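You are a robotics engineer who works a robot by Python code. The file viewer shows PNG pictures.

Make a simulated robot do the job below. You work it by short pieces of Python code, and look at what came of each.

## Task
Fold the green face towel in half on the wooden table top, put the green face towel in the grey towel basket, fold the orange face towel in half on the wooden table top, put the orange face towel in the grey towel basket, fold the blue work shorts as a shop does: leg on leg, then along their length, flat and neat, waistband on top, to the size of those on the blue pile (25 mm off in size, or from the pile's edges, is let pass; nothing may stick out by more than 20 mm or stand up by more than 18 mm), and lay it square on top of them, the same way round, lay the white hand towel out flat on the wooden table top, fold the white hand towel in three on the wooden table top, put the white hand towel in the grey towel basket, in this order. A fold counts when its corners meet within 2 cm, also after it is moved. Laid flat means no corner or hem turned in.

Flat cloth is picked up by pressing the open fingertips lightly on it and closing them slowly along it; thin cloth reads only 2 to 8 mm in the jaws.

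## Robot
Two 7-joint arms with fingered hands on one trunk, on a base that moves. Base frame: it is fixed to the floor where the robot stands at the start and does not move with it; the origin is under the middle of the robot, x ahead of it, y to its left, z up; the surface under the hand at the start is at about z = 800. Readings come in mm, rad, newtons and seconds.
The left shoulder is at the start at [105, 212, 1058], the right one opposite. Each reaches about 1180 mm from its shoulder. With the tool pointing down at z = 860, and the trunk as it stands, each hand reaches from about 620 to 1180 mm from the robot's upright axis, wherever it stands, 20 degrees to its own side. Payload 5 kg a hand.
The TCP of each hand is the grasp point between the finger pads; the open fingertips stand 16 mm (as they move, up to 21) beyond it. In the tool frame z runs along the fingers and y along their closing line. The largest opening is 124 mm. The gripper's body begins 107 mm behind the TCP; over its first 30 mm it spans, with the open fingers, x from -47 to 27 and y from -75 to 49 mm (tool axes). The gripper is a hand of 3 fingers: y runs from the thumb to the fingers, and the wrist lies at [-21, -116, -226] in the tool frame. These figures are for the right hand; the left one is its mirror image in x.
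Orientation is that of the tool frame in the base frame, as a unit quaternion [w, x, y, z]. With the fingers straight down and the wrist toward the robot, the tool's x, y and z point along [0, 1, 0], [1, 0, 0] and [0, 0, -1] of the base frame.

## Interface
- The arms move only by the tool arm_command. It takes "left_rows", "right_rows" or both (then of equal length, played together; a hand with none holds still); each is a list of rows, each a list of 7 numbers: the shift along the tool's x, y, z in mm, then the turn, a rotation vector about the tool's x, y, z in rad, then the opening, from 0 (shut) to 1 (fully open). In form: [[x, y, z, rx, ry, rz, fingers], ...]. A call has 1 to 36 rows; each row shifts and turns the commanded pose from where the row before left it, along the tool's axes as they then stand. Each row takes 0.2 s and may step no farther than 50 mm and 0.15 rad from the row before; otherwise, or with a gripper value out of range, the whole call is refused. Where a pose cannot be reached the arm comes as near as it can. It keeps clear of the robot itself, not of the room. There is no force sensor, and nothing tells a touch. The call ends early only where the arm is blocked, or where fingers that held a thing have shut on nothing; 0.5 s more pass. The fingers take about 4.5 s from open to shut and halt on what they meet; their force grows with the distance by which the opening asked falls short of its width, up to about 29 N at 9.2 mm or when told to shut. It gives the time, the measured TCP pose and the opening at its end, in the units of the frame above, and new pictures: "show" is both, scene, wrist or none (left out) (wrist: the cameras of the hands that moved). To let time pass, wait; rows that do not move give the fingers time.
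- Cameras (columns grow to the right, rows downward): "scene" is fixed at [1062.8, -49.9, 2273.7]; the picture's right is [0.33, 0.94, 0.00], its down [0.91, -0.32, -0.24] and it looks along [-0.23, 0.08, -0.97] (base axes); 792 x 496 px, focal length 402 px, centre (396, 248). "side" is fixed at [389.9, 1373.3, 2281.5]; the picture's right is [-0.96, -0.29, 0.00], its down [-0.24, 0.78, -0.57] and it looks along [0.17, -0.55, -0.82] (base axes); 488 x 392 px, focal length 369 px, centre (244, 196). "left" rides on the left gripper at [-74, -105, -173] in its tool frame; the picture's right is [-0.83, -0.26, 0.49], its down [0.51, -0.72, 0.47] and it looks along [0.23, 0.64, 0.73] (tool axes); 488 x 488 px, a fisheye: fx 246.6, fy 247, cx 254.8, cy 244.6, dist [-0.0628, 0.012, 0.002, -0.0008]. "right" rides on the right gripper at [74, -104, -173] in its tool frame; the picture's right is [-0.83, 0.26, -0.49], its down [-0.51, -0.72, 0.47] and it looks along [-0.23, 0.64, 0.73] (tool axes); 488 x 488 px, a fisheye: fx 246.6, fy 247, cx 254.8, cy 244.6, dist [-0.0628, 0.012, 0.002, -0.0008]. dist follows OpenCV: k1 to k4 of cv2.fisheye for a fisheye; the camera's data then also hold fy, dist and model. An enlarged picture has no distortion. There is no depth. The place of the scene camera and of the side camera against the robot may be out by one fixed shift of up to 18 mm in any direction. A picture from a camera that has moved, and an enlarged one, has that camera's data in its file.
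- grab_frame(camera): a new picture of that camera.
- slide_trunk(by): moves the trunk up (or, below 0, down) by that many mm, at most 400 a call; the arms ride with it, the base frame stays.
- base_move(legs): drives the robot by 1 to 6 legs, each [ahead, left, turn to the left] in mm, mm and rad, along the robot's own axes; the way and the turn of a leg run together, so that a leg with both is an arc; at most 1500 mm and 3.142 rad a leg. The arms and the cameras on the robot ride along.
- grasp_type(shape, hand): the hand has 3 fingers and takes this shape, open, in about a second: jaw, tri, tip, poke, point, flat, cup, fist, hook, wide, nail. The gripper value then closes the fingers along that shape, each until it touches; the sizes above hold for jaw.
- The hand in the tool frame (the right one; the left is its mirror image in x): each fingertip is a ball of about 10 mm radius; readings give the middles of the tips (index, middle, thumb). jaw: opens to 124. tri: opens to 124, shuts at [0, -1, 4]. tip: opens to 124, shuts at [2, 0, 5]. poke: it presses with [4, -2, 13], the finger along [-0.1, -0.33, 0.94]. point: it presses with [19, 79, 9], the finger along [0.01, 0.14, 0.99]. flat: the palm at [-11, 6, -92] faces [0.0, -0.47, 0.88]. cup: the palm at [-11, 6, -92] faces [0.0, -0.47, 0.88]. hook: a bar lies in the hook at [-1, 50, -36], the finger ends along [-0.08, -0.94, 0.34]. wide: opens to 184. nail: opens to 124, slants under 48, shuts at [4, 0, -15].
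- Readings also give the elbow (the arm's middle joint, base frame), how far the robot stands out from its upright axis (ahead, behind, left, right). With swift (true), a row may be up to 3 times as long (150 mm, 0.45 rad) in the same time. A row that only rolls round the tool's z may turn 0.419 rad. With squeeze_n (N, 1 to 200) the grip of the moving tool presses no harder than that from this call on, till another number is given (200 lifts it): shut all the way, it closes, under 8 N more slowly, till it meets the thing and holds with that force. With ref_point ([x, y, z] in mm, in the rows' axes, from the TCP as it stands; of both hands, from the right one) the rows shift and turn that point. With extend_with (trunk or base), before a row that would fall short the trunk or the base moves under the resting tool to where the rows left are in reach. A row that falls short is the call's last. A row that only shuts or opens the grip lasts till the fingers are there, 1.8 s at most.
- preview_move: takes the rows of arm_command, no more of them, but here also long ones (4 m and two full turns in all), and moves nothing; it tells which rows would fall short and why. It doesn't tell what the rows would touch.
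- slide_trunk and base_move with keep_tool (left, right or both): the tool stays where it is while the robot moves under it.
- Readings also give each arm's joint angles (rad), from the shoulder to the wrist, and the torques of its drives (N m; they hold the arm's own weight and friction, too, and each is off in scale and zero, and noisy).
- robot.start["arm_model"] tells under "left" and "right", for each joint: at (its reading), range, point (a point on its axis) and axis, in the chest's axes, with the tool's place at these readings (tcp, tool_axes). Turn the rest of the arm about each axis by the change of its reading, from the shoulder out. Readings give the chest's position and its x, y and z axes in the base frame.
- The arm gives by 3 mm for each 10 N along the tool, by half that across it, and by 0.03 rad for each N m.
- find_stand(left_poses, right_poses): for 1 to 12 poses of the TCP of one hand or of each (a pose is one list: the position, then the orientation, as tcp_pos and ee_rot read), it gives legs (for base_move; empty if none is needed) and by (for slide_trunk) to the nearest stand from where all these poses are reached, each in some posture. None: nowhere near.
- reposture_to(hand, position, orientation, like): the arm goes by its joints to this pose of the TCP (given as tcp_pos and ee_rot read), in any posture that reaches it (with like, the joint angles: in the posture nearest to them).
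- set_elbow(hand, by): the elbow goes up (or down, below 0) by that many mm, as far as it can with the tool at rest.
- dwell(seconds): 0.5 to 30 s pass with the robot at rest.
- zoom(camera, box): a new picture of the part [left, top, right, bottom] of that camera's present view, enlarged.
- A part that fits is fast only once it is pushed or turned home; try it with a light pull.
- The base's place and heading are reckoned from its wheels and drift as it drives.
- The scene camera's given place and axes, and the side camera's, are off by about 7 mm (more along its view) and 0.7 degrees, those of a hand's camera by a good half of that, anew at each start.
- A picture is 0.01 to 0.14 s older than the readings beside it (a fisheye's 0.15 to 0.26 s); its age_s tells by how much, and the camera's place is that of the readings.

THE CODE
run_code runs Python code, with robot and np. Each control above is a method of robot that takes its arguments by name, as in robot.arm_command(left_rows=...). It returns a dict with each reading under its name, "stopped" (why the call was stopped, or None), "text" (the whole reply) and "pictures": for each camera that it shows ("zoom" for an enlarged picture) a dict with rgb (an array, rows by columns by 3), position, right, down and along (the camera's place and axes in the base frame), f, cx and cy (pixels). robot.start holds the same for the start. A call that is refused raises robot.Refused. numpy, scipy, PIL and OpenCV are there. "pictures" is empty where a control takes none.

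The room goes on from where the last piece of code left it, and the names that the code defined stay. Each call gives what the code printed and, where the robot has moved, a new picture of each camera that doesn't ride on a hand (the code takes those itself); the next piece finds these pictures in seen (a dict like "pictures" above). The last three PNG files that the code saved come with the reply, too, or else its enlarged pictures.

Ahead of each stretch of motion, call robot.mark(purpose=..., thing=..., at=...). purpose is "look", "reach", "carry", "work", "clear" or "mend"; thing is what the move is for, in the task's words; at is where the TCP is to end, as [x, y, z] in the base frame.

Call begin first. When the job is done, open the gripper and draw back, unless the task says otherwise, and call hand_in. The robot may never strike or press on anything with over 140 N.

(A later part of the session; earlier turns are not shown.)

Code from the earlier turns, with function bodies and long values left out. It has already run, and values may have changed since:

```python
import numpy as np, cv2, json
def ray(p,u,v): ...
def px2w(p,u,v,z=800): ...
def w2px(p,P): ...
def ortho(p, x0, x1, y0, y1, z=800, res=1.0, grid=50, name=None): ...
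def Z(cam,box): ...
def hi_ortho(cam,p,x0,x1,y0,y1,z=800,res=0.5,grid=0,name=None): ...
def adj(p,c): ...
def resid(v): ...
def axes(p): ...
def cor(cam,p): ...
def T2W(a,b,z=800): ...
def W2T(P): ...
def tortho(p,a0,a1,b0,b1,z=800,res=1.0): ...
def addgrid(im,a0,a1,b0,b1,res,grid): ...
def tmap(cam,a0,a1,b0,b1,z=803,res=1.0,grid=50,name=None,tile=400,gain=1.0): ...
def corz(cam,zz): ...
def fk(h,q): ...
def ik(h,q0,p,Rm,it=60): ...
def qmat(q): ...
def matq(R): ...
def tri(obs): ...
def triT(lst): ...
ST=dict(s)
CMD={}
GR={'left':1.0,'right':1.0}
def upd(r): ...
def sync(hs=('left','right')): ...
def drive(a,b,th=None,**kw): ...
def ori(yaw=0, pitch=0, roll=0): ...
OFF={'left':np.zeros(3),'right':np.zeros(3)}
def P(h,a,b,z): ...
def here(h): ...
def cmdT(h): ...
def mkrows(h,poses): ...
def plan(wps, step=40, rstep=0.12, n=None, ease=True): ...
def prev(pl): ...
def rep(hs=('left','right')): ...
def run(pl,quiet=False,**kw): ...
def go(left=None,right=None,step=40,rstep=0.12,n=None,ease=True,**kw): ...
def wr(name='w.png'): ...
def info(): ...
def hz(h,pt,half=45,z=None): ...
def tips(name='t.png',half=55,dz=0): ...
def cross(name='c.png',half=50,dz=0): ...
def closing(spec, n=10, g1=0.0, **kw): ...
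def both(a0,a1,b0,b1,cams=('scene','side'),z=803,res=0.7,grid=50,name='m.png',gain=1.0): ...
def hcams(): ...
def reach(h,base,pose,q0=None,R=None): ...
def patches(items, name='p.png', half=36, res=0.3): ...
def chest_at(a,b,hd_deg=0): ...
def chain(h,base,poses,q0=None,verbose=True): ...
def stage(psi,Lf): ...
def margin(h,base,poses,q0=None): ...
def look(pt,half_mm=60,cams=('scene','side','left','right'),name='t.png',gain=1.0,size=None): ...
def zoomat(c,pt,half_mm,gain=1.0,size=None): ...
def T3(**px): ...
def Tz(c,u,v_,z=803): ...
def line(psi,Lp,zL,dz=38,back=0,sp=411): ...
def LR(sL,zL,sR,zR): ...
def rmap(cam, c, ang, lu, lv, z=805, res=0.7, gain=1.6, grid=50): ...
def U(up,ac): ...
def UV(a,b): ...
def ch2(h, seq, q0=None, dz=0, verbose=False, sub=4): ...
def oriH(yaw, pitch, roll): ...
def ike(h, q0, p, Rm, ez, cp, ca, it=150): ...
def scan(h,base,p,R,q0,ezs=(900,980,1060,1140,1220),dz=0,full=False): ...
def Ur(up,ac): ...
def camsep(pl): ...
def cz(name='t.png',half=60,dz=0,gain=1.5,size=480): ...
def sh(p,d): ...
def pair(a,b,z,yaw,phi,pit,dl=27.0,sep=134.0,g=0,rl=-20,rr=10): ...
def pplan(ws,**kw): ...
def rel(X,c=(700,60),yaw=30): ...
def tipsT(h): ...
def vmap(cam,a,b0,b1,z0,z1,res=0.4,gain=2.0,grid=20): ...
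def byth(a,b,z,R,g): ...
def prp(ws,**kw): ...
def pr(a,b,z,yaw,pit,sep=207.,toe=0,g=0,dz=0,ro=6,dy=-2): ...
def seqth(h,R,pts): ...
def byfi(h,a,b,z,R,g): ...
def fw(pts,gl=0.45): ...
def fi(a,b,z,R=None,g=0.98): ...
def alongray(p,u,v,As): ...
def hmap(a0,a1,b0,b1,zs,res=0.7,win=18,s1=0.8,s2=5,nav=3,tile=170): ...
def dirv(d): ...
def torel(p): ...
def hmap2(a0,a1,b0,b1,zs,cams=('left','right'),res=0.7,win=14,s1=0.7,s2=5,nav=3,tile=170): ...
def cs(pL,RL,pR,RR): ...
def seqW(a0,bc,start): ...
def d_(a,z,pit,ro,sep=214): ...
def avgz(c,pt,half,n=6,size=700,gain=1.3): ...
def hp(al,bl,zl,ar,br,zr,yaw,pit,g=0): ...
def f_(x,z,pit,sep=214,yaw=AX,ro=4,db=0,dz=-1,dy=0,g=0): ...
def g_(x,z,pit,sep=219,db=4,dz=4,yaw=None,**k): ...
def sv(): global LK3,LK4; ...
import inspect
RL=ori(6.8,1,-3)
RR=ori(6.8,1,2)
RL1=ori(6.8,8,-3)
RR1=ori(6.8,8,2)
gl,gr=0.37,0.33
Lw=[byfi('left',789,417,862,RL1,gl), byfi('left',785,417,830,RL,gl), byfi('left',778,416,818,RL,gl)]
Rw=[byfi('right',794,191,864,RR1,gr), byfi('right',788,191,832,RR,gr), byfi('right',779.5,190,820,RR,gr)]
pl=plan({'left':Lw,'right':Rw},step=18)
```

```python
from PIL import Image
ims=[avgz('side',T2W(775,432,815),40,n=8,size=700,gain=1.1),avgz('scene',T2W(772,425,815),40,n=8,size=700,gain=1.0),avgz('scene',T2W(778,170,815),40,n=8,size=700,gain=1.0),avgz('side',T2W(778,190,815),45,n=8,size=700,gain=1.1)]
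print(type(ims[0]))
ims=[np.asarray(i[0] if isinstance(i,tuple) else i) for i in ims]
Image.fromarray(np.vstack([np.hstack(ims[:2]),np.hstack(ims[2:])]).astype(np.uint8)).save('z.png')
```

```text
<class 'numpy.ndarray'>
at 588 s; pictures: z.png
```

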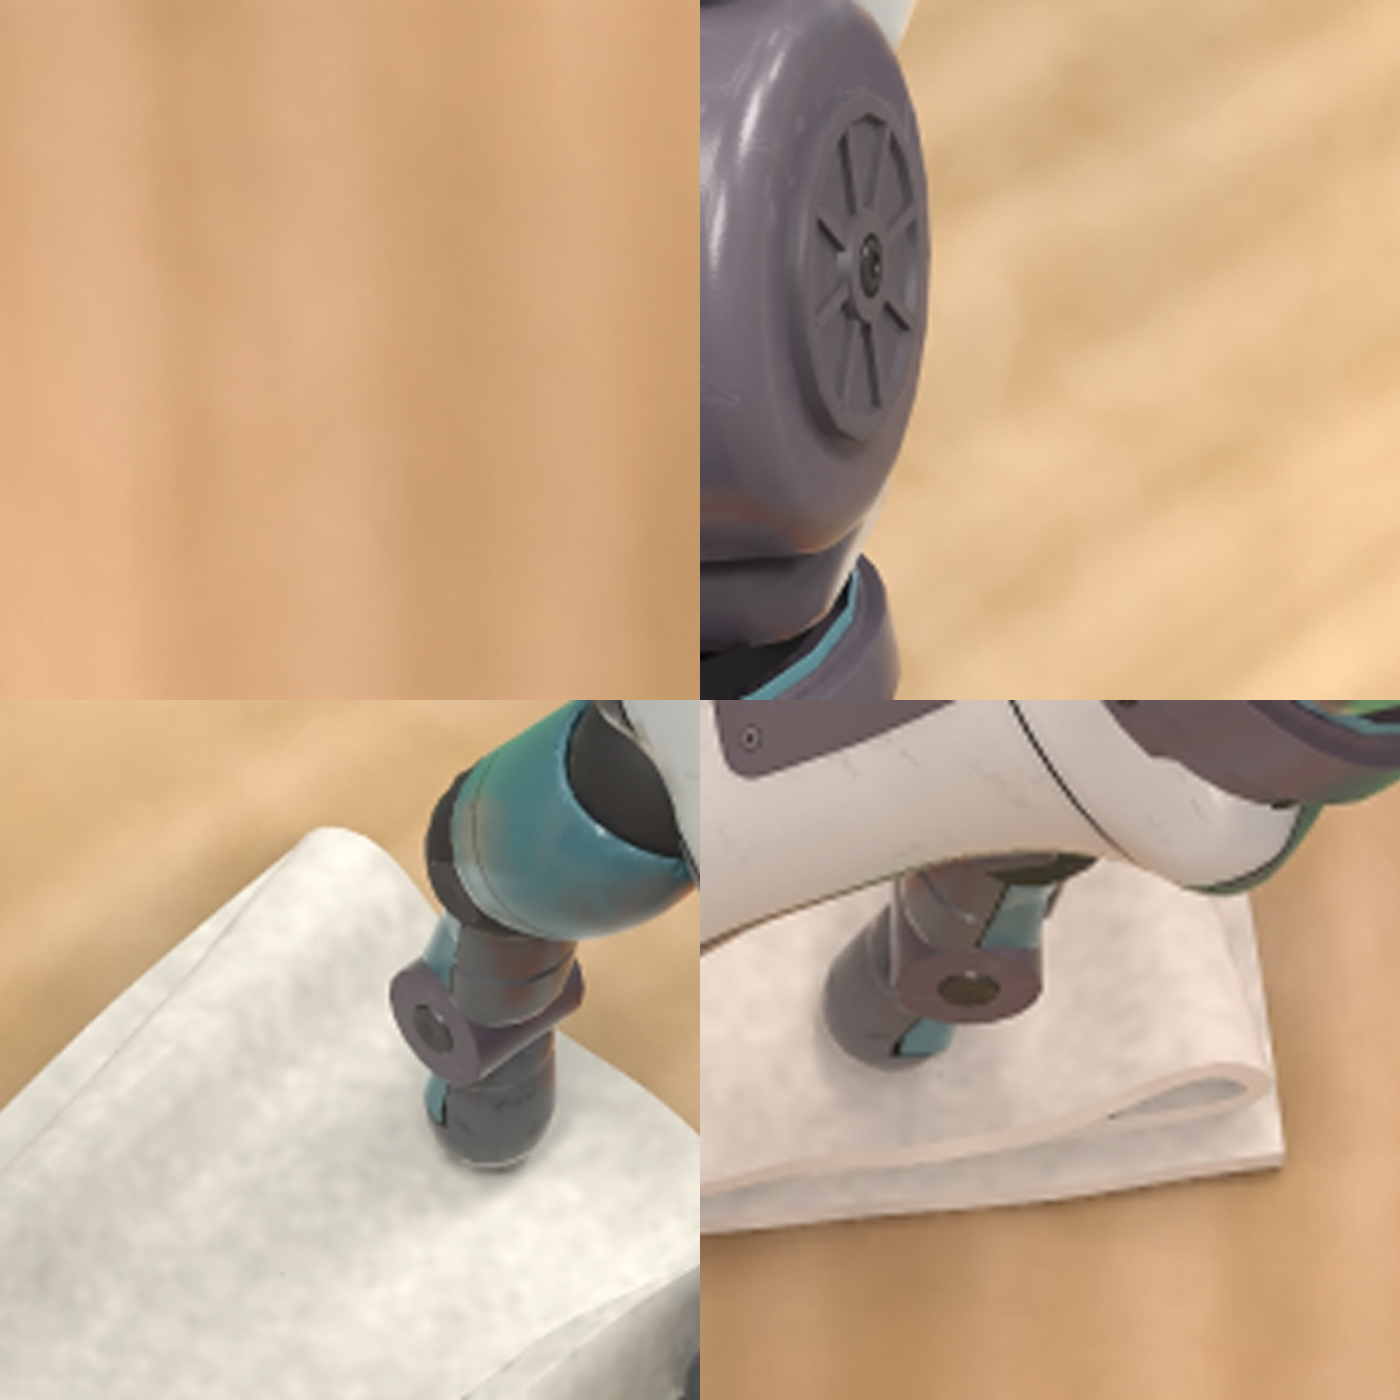

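```python
def quad(specs,name='z.png',size=700):
    ims=[np.asarray(avgz(c,p,h,n=8,size=size,gain=g)) for c,p,h,g in specs]
    if len(ims)==2: Image.fromarray(np.hstack(ims).astype(np.uint8)).save(name)
    else: Image.fromarray(np.vstack([np.hstack(ims[:2]),np.hstack(ims[2:])]).astype(np.uint8)).save(name)
quad([('side',(775,432,815),40,1.1),('scene',(772,420,815),40,1.0),('scene',(778,170,815),40,1.0),('side',(778,190,815),45,1.1)])
```

```text
at 588 s; pictures: z.png
```

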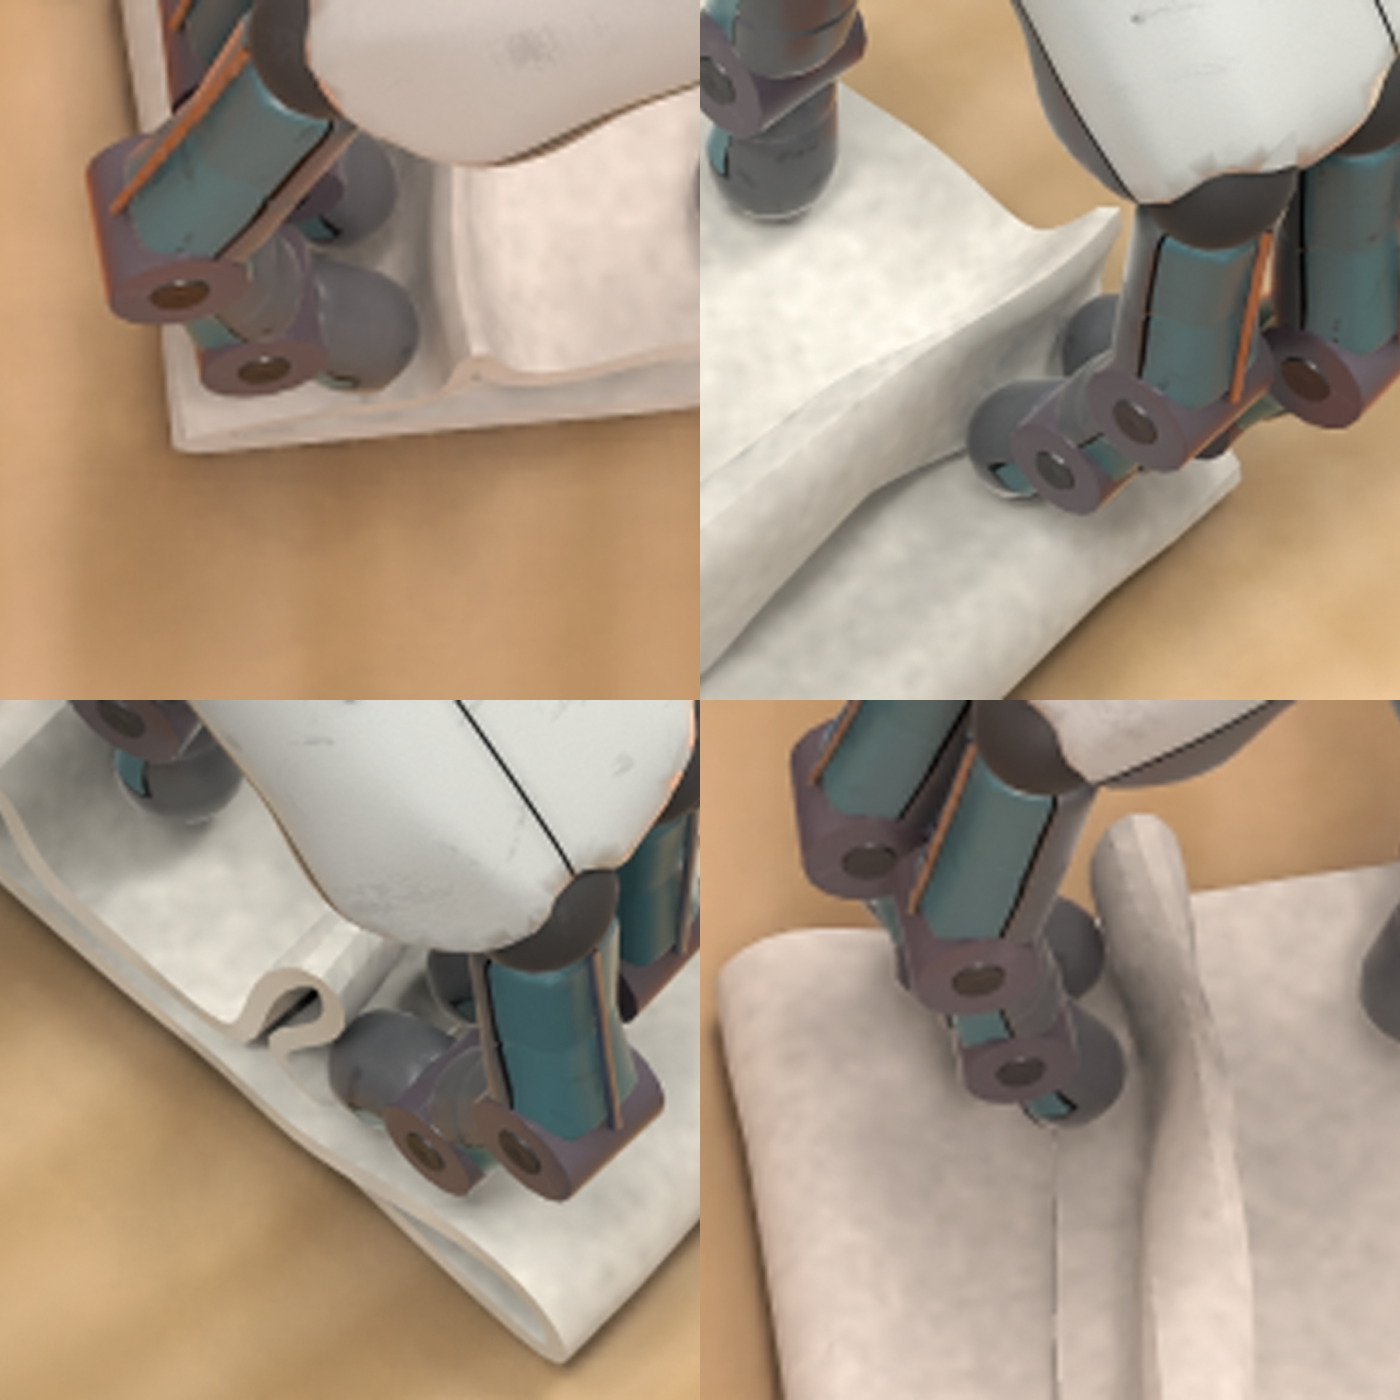

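```python
Lw=[byfi('left',778.5,416.5,833,RL,0.35), byfi('left',766,415,834,RL,0.31), byfi('left',755,413.5,831,RL,0.26), byfi('left',755,413.5,817,RL,0.26)]
Rw=[byfi('right',780,190,834,RR,0.33), byfi('right',774.5,189.5,835,RR,0.30), byfi('right',769.5,189,832,RR,0.30), byfi('right',769.5,189,819,RR,0.30)]
pl=plan({'left':Lw,'right':Rw},step=7)
print(len(pl['left']),min(camsep(pl)))
robot.mark(purpose='work',thing='white hand towel',at=T2W(*Lw[-1][:3]).tolist())
run(pl)
print(tipsT('left'),tipsT('right'))
sv()
quad([('side',(760,432,815),40,1.1),('scene',(760,420,815),40,1.0),('scene',(770,170,815),40,1.0),('side',(770,190,815),45,1.1)])
```

```text
9 94
t 590.4
left at [729.96 405.97 822.9 ] cmd [729.36 407.19 821.72] w 28.8 q [-0.52  1.99  1.06  2.05  1.04 -1.    1.23]
right at [740.82 188.13 825.2 ] cmd [740.62 188.9  823.62] w 38.2 q [ 2.33  0.44 -1.71  1.87  0.97 -1.29  1.45]
[[751.6 400.8 819.3]
 [751.1 423.3 819. ]
 [712.  403.4 820.4]] [[767.9 200.8 820.9]
 [770.8 175.8 821. ]
 [712.  185.  821.1]]
at 590 s; pictures: scene, side, t2.png, m.png, z.png
```

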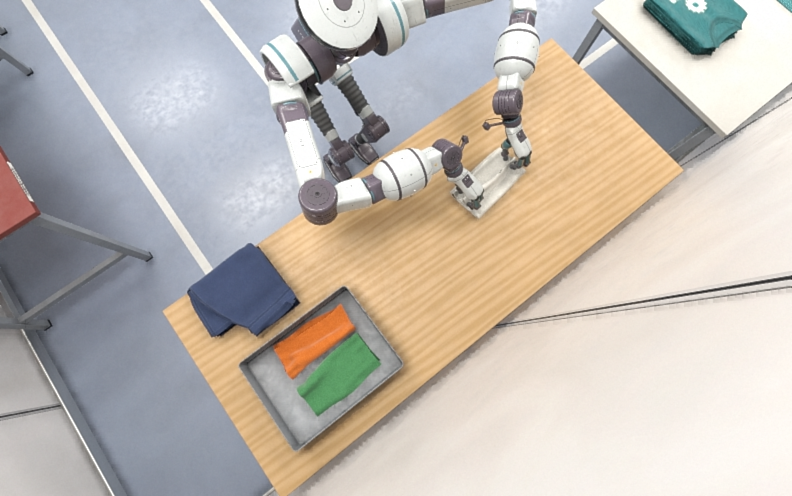

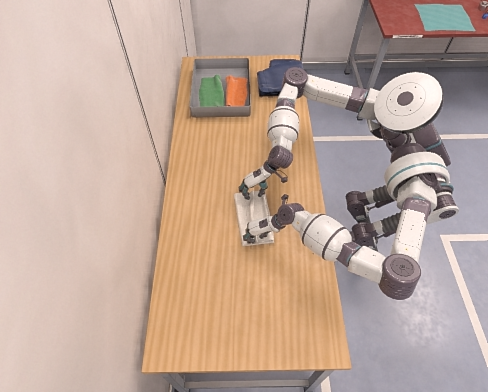

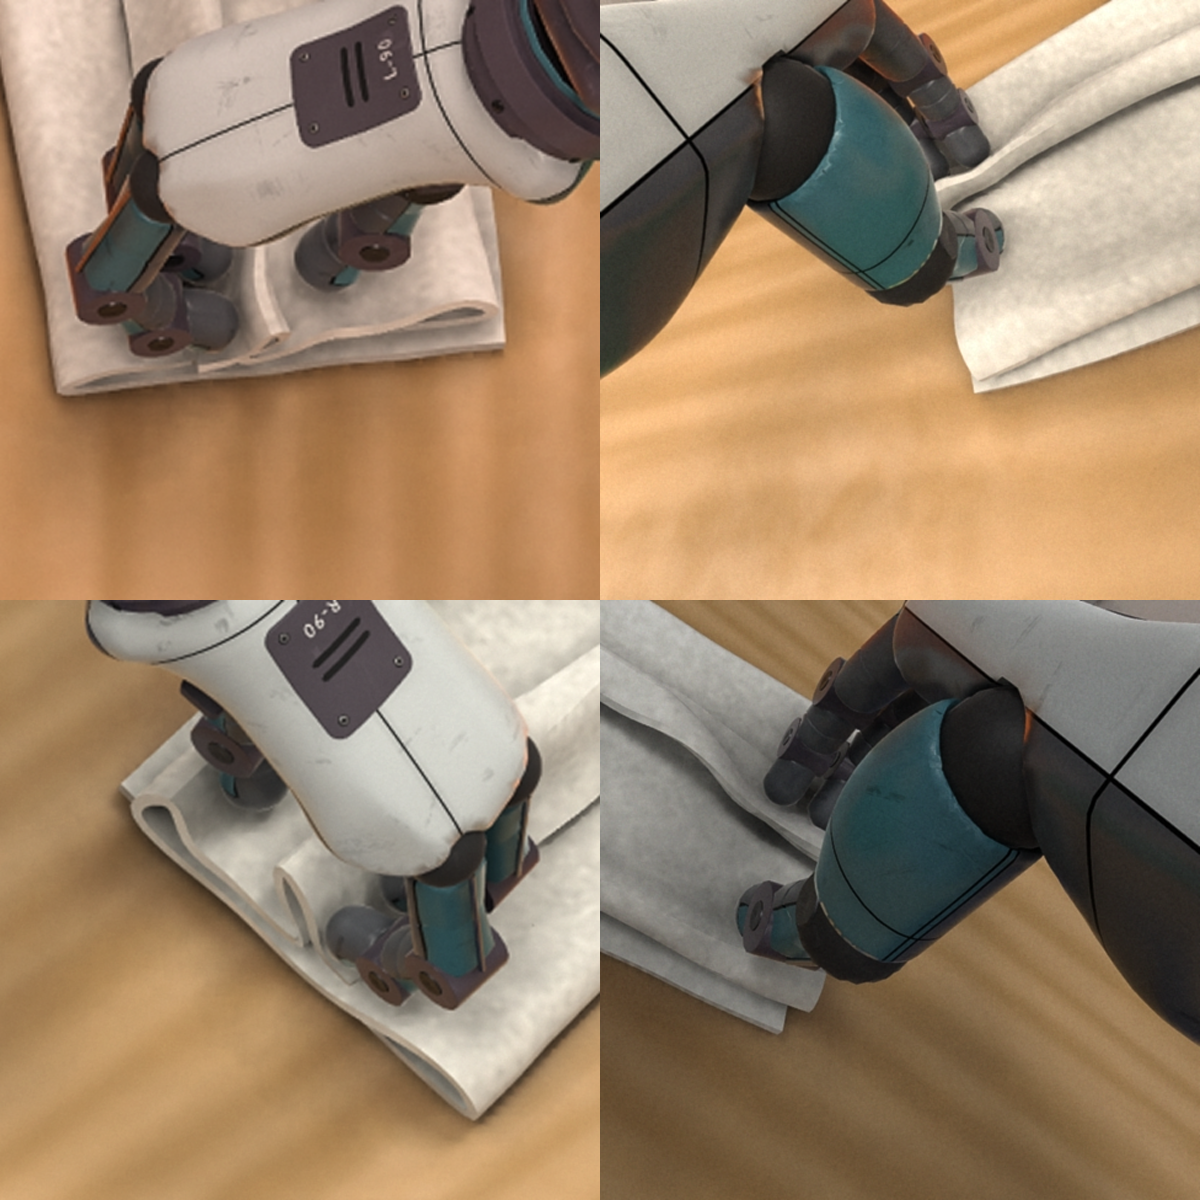

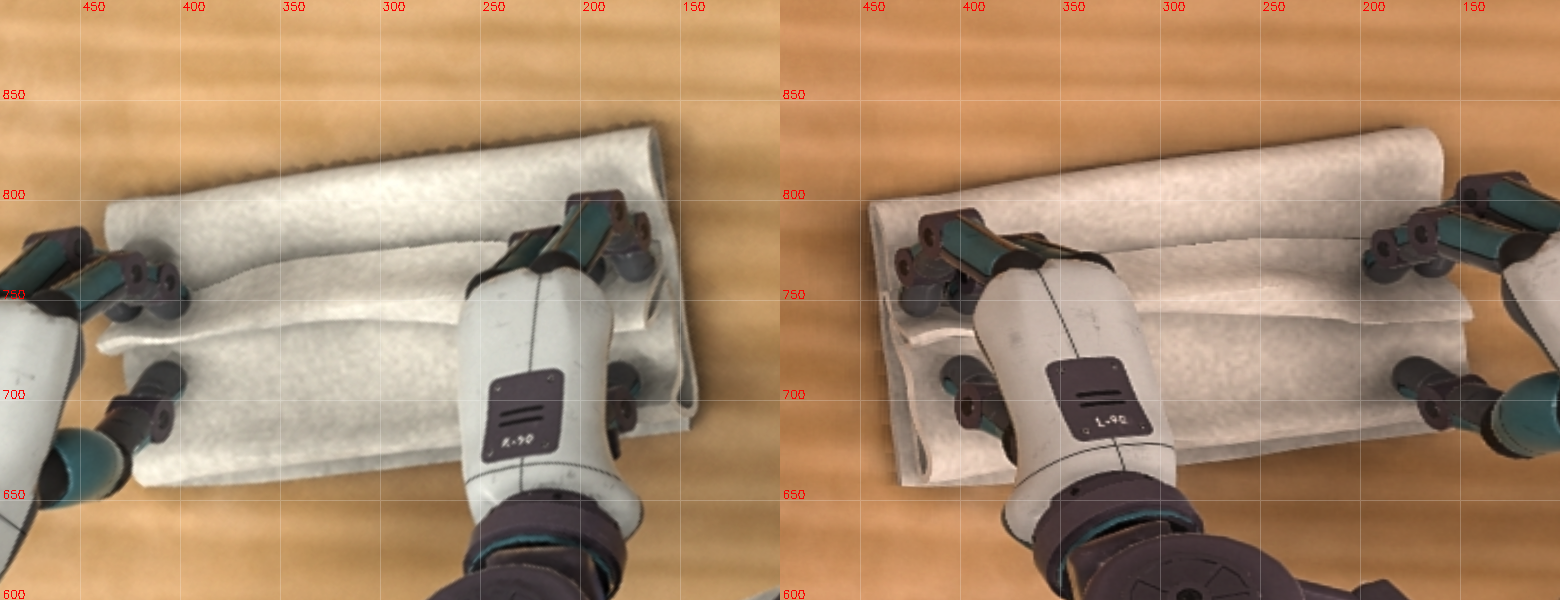

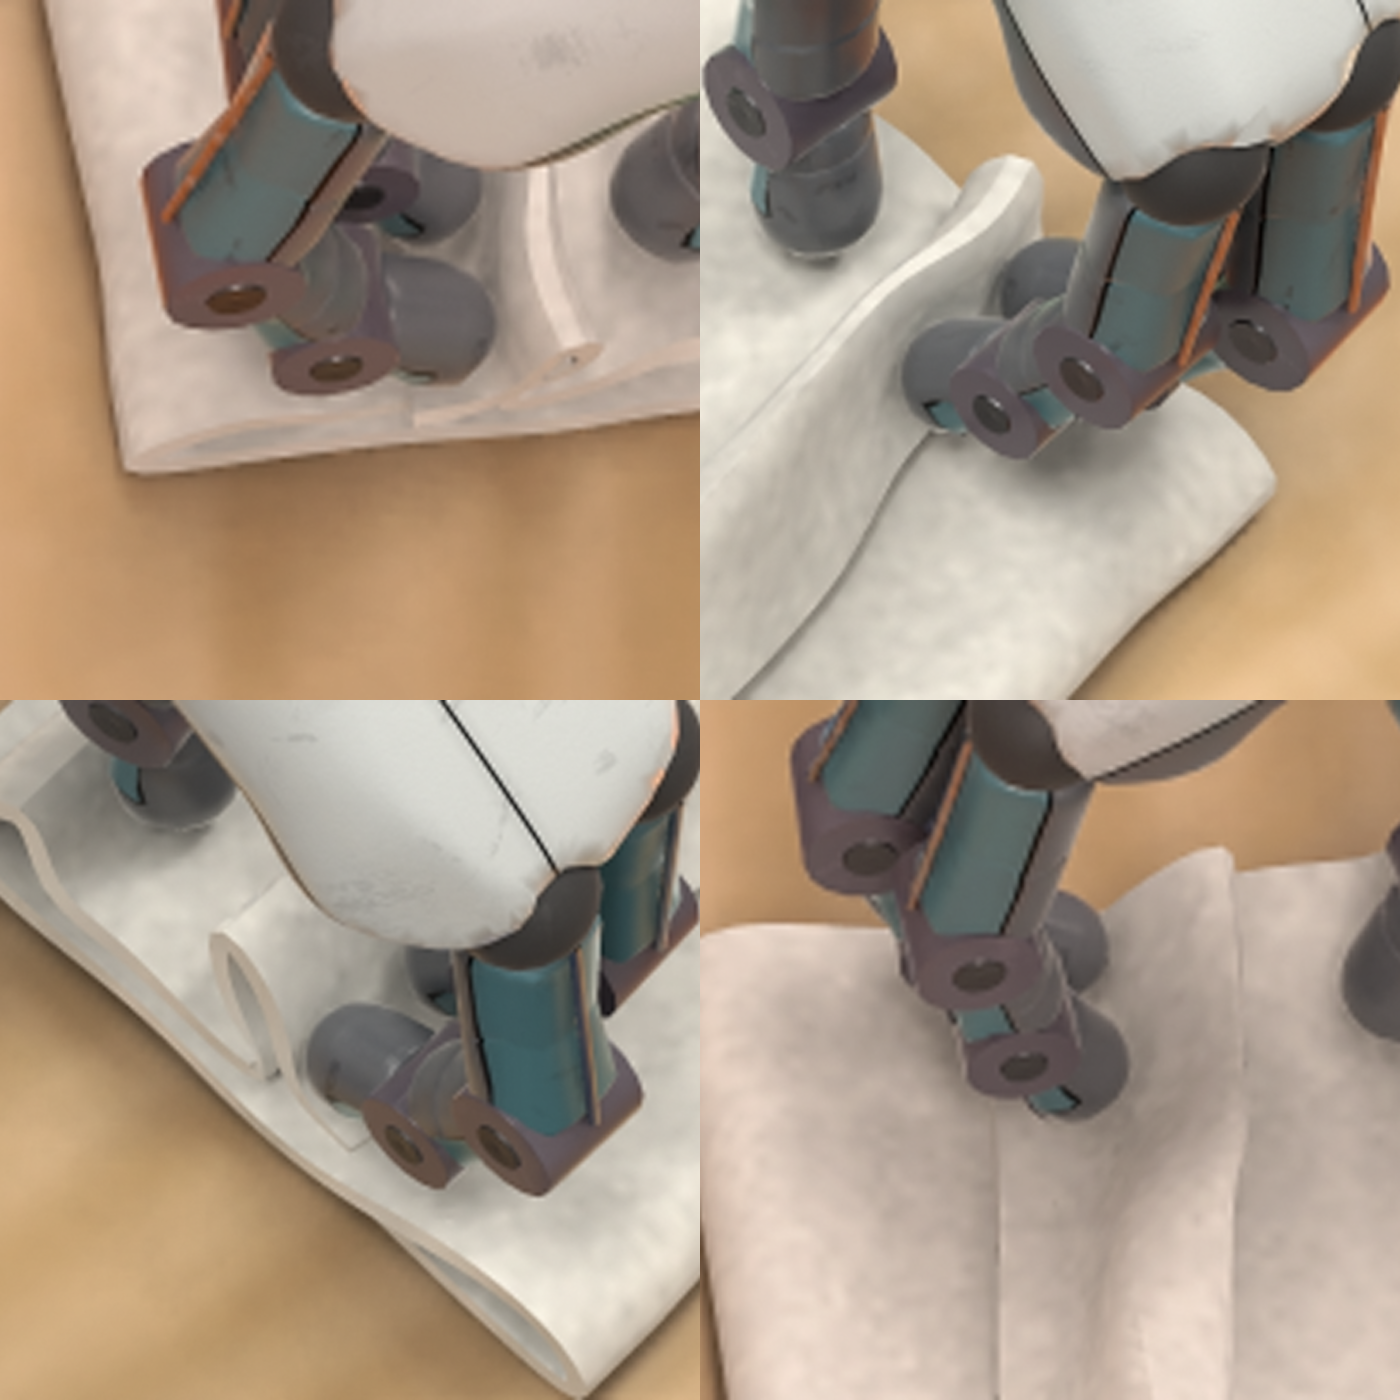

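```python
print(pl['left'][-1], CMD['left'], GR)
def ps(h,w): 
    return (P(h,*w[:3]),w[3],w[4])
N=13
Lp=[];Rp=[]
for i in range(1,N+1):
    s=i/N
    ta=702.5+min(1,i/3)*5.5
    Lp.append(ps('left',byth(ta,404.2+min(1,i/3)*0.7,818.0,RL,0.26+s*(0.617-0.26))))
    Rp.append(ps('right',byth(712.3,185.6,819.6,RR,0.30+s*(0.762-0.30))))
for dz in (0,3,10,22,36,46):
    Lp.append(ps('left',byth(708,404.9,818.0+dz,RL,0.617)))
    Rp.append(ps('right',byth(712.3,185.6,819.6+dz,RR,0.762)))
pl2={'left':Lp,'right':Rp}
print(cmdT('left'),cmdT('right'))
for h in pl2:
    print(h,[np.round(np.array(W2T(p[0]))+OFF[h],1).tolist() for p in pl2[h][:3]+pl2[h][12:13]])
print(min(camsep(pl2)))
print(np.round(mkrows('left',Lp)[:3],2))
```

```text
(array([567.77, 579.88, 821.72]), array([[-0.41,  0.91,  0.04],
       [ 0.91,  0.41, -0.04],
       [-0.05,  0.02, -1.  ]]), np.float64(0.26)) (array([567.77, 579.88, 821.72]), array([[-0.41,  0.91,  0.04],
       [ 0.91,  0.41, -0.04],
       [-0.05,  0.02, -1.  ]])) {'left': np.float64(0.26), 'right': np.float64(0.3)}
[729.36 407.19 821.72] [740.62 188.9  823.62]
left [[732.4, 408.0, 822.0], [735.9, 408.4, 822.0], [739.4, 408.8, 822.0], [756.3, 410.8, 822.3]]
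right [[743.3, 189.2, 823.6], [745.5, 189.4, 823.7], [747.7, 189.7, 823.7], [769.6, 192.3, 824.1]]
94
[[ 0.4   3.08 -0.24 -0.    0.   -0.    0.29]
 [ 0.02  3.55  0.03  0.    0.    0.    0.31]
 [ 0.02  3.55  0.03  0.    0.    0.    0.34]]
at 590 s; pictures: none, as the robot has not moved
```

```python
robot.mark(purpose='work',thing='white hand towel',at=T2W(756,411,868).tolist())
run(pl2)
print(tipsT('left'),tipsT('right'))
sv()
```

```text
t 594.8
left at [756.65 409.57 867.1 ] cmd [756.32 410.85 868.35] w 76.2 q [-0.49  2.02  1.1   1.97  1.14 -1.03  1.14]
right at [769.2 191.1 869.6] cmd [769.58 192.31 870.11] w 93.7 q [ 2.36  0.42 -1.66  1.79  1.04 -1.29  1.36]
[[806.  405.9 862.8]
 [802.3 430.9 863.2]
 [708.1 403.8 863.3]] [[824.2 207.  866.4]
 [827.  182.6 865.2]
 [712.5 184.9 864.5]]
at 595 s; pictures: scene, side, t2.png, m.png
```

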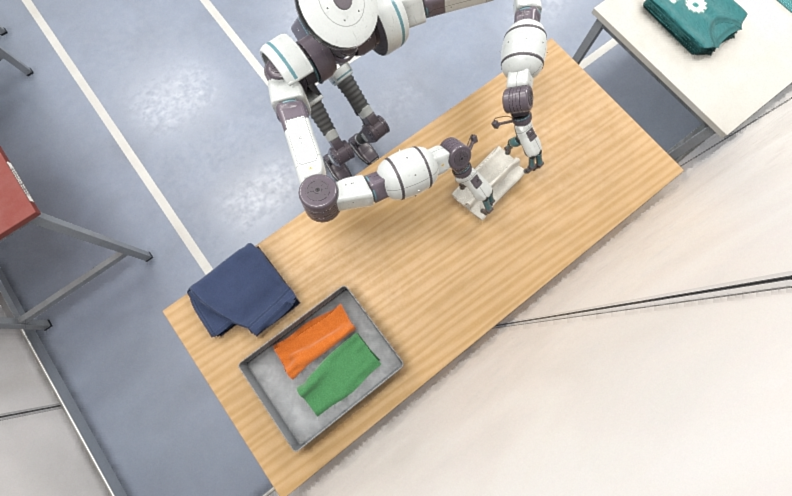

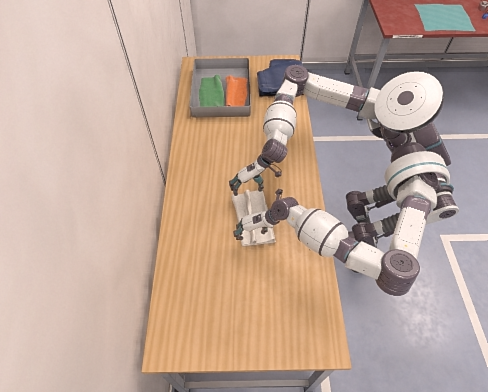

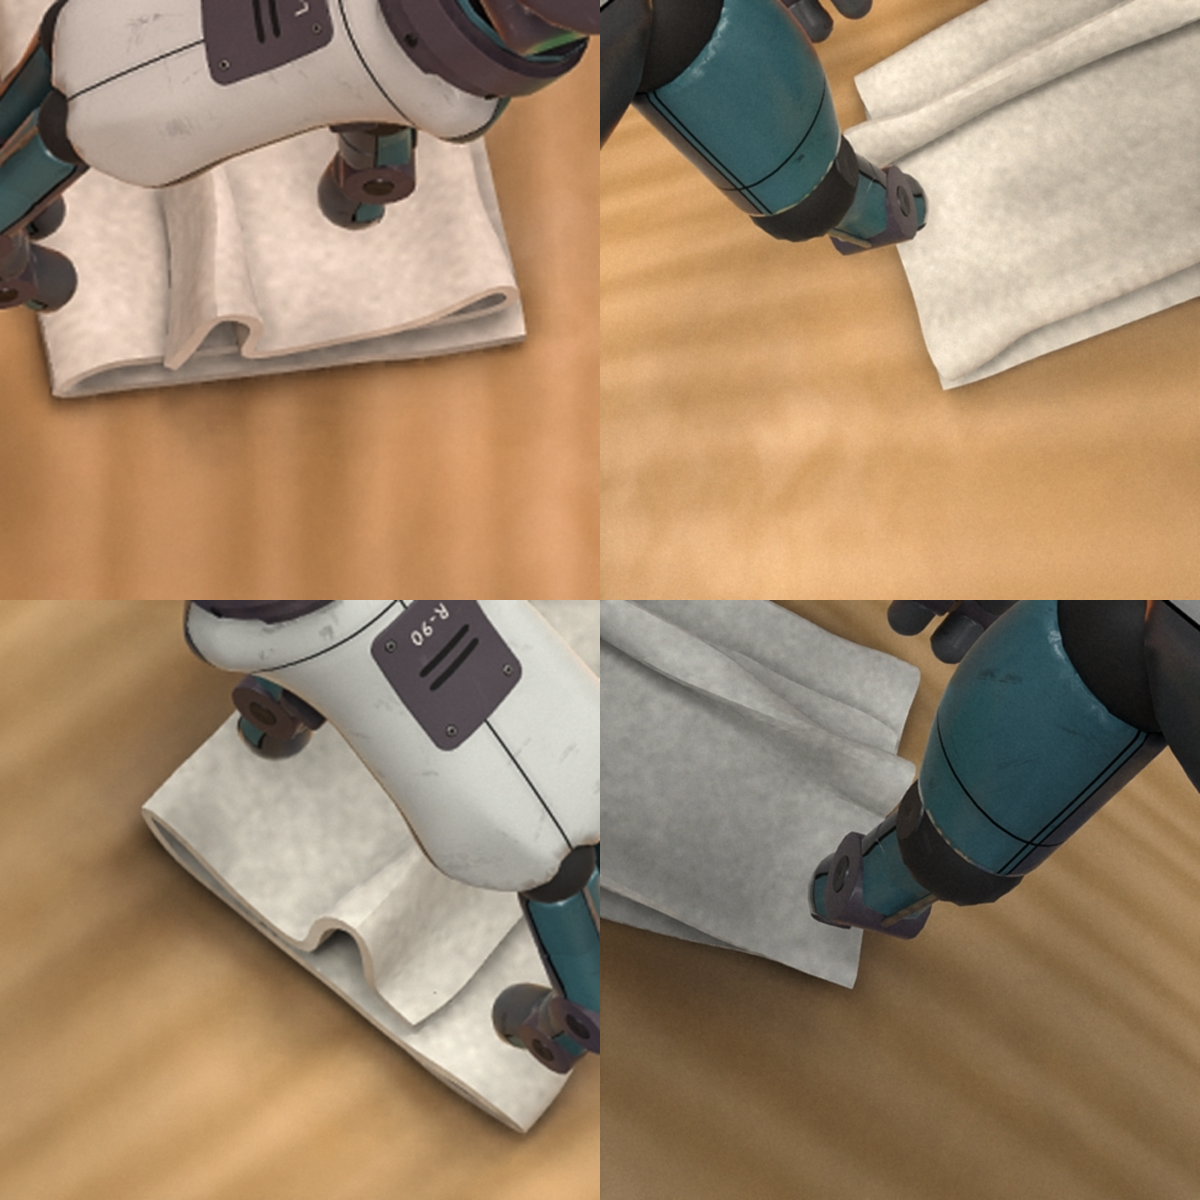

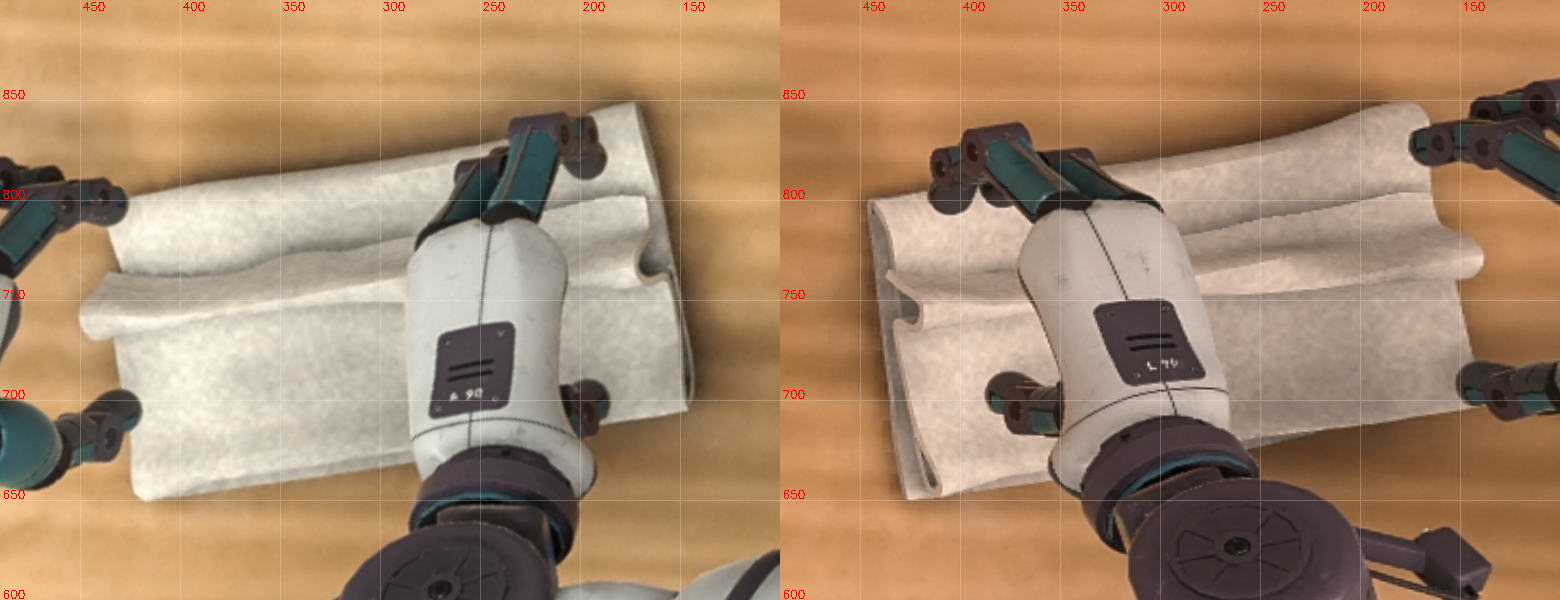

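```python
quad([('side',(755,437,818),40,1.0),('scene',(755,420,818),50,0.9),('scene',(785,165,818),45,0.9),('side',(785,190,818),55,1.0)])
both(630,870,120,470,z=812,res=0.45,gain=0.8,grid=20)
```

```text
at 595 s; pictures: z.png, m.png
```

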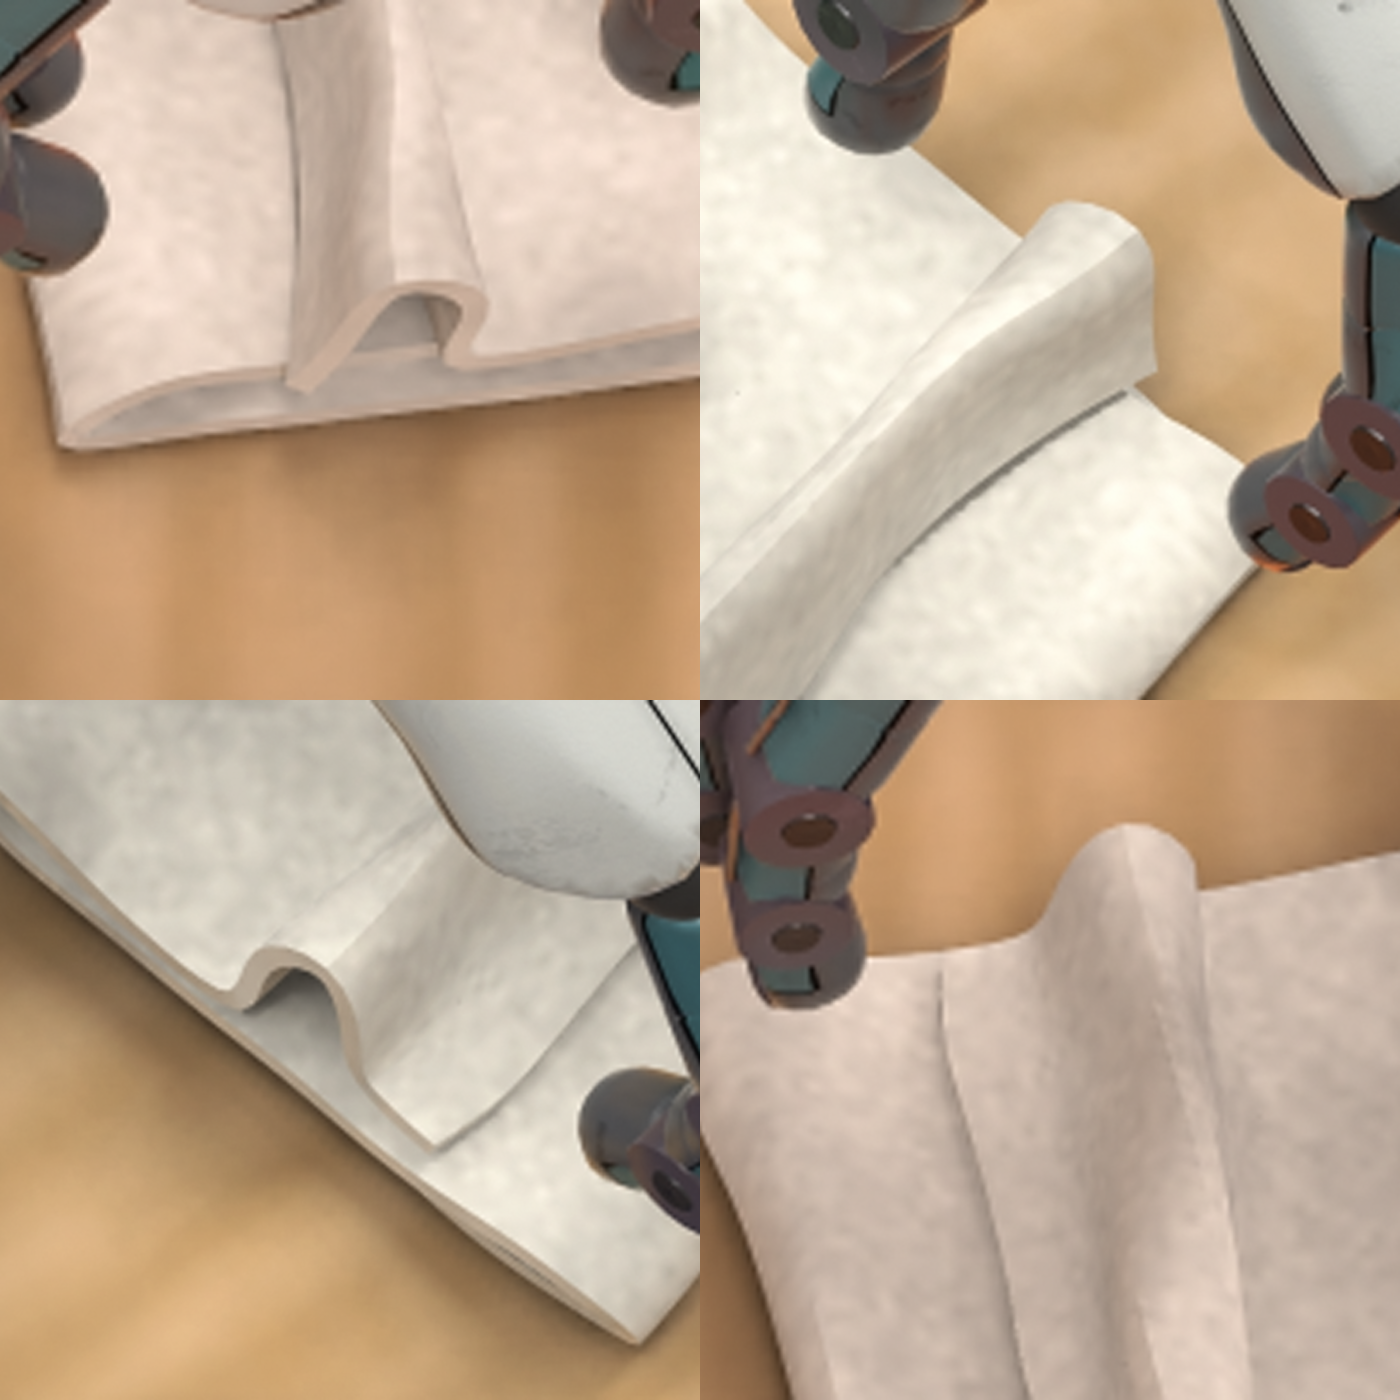

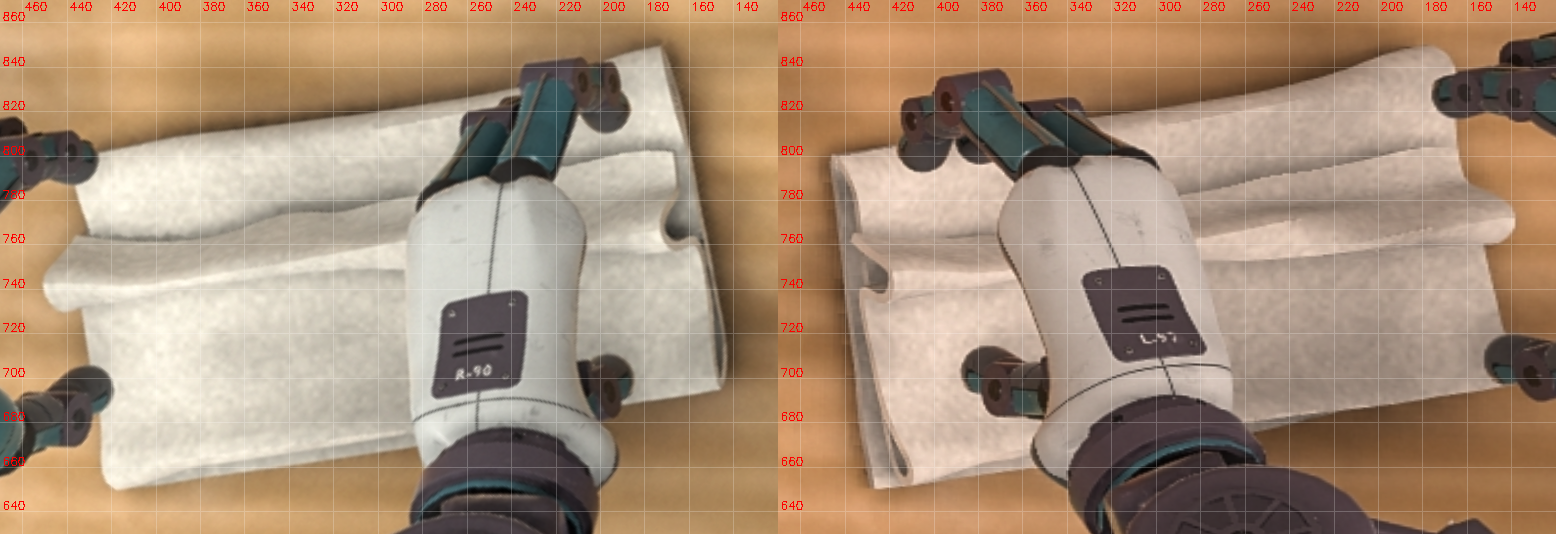

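```python
AXN=8.5
ca,sa=np.cos(np.radians(AXN)),np.sin(np.radians(AXN))
NFL=np.array([658.,394.]); NFR=np.array([693.,179.])
def al(h,x,z,pit,g=0,db=0,ro=None):
    o=NFL if h=='left' else NFR
    ro=(4 if ro is None else ro)*(-1 if h=='left' else 1)
    return (o[0]+x*ca-db*sa,o[1]+x*sa+db*ca,z,ori(AXN,pit,ro),g)
Lw=[al('left',92,832,1,0.3),al('left',60,880,8),al('left',0,902,18),al('left',-58,880,30),al('left',-83,833,36),al('left',-125,850,20,0.3),al('left',-115,816,2,0.33,db=4)]
Rw=[al('right',76,832,1,0.3),al('right',50,872,8),al('right',0,888,18),al('right',-47,870,30),al('right',-67,833,36),al('right',-115,850,20,0.3),al('right',-108,816,2,0.33,db=-6)]
pl=plan({'left':Lw,'right':Rw},step=40)
print(len(pl['left']),camsep(pl)); prev(pl)
print(ST['trunk travel left (down, up)'],ST['chest position'],ST['stands out'])
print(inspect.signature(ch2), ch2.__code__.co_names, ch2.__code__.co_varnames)
```

```text
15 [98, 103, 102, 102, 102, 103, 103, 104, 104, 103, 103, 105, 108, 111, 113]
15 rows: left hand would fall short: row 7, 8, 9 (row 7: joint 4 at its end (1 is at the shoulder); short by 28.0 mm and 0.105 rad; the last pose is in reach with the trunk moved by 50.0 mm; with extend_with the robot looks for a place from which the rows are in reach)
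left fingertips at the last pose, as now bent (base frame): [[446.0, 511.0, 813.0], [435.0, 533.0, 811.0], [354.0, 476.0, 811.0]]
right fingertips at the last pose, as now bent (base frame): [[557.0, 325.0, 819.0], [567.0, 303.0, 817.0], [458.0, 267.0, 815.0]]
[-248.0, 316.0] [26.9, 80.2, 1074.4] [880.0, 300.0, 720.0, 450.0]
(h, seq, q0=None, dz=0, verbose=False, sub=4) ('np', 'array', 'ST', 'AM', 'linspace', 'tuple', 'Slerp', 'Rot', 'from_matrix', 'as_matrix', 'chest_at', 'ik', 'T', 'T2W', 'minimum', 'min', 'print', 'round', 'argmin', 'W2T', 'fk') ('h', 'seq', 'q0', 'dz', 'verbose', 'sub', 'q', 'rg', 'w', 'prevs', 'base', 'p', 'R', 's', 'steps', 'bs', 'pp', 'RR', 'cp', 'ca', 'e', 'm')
at 595 s; pictures: scene, side
```

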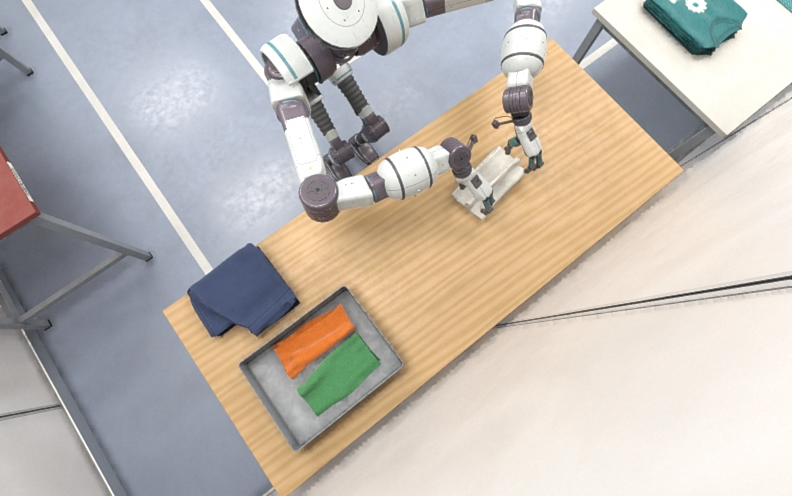

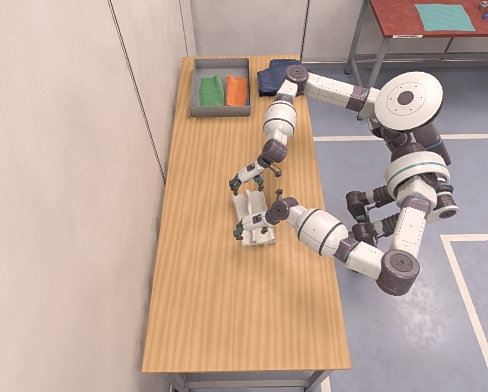

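```python
def seqs(p1):
    L=[al('left',92,832,1,0.3),al('left',60,880,p1*.25),al('left',0,902,p1*.5),al('left',-58,880,p1*.8),al('left',-83,833,p1),al('left',-125,840,p1*.6,0.3),al('left',-115,816,2,0.33,db=4),al('left',-70,900,0),al('left',0,930,-5),al('left',60,890,-10),al('left',90,835,-15),al('left',150,835,0)]
    R=[al('right',76,832,1,0.3),al('right',50,872,p1*.25),al('right',0,888,p1*.5),al('right',-47,870,p1*.8),al('right',-67,833,p1),al('right',-115,840,p1*.6,0.3),al('right',-108,816,2,0.33,db=-6),al('right',-70,900,0),al('right',0,930,-5),al('right',60,890,-10),al('right',90,835,-15),al('right',150,835,0)]
    return L,R
for p1 in (10,20,32):
    L,R=seqs(p1)
    for dz in (0,60,110):
        try:
            print(p1,dz,ch2('left',[w[:4] for w in L],dz=dz),ch2('right',[w[:4] for w in R],dz=dz))
        except Exception as e:
            print('err',e); break
```

```text
err too many values to unpack (expected 3)
err too many values to unpack (expected 3)
err too many values to unpack (expected 3)
at 595 s; pictures: none, as the robot has not moved
```

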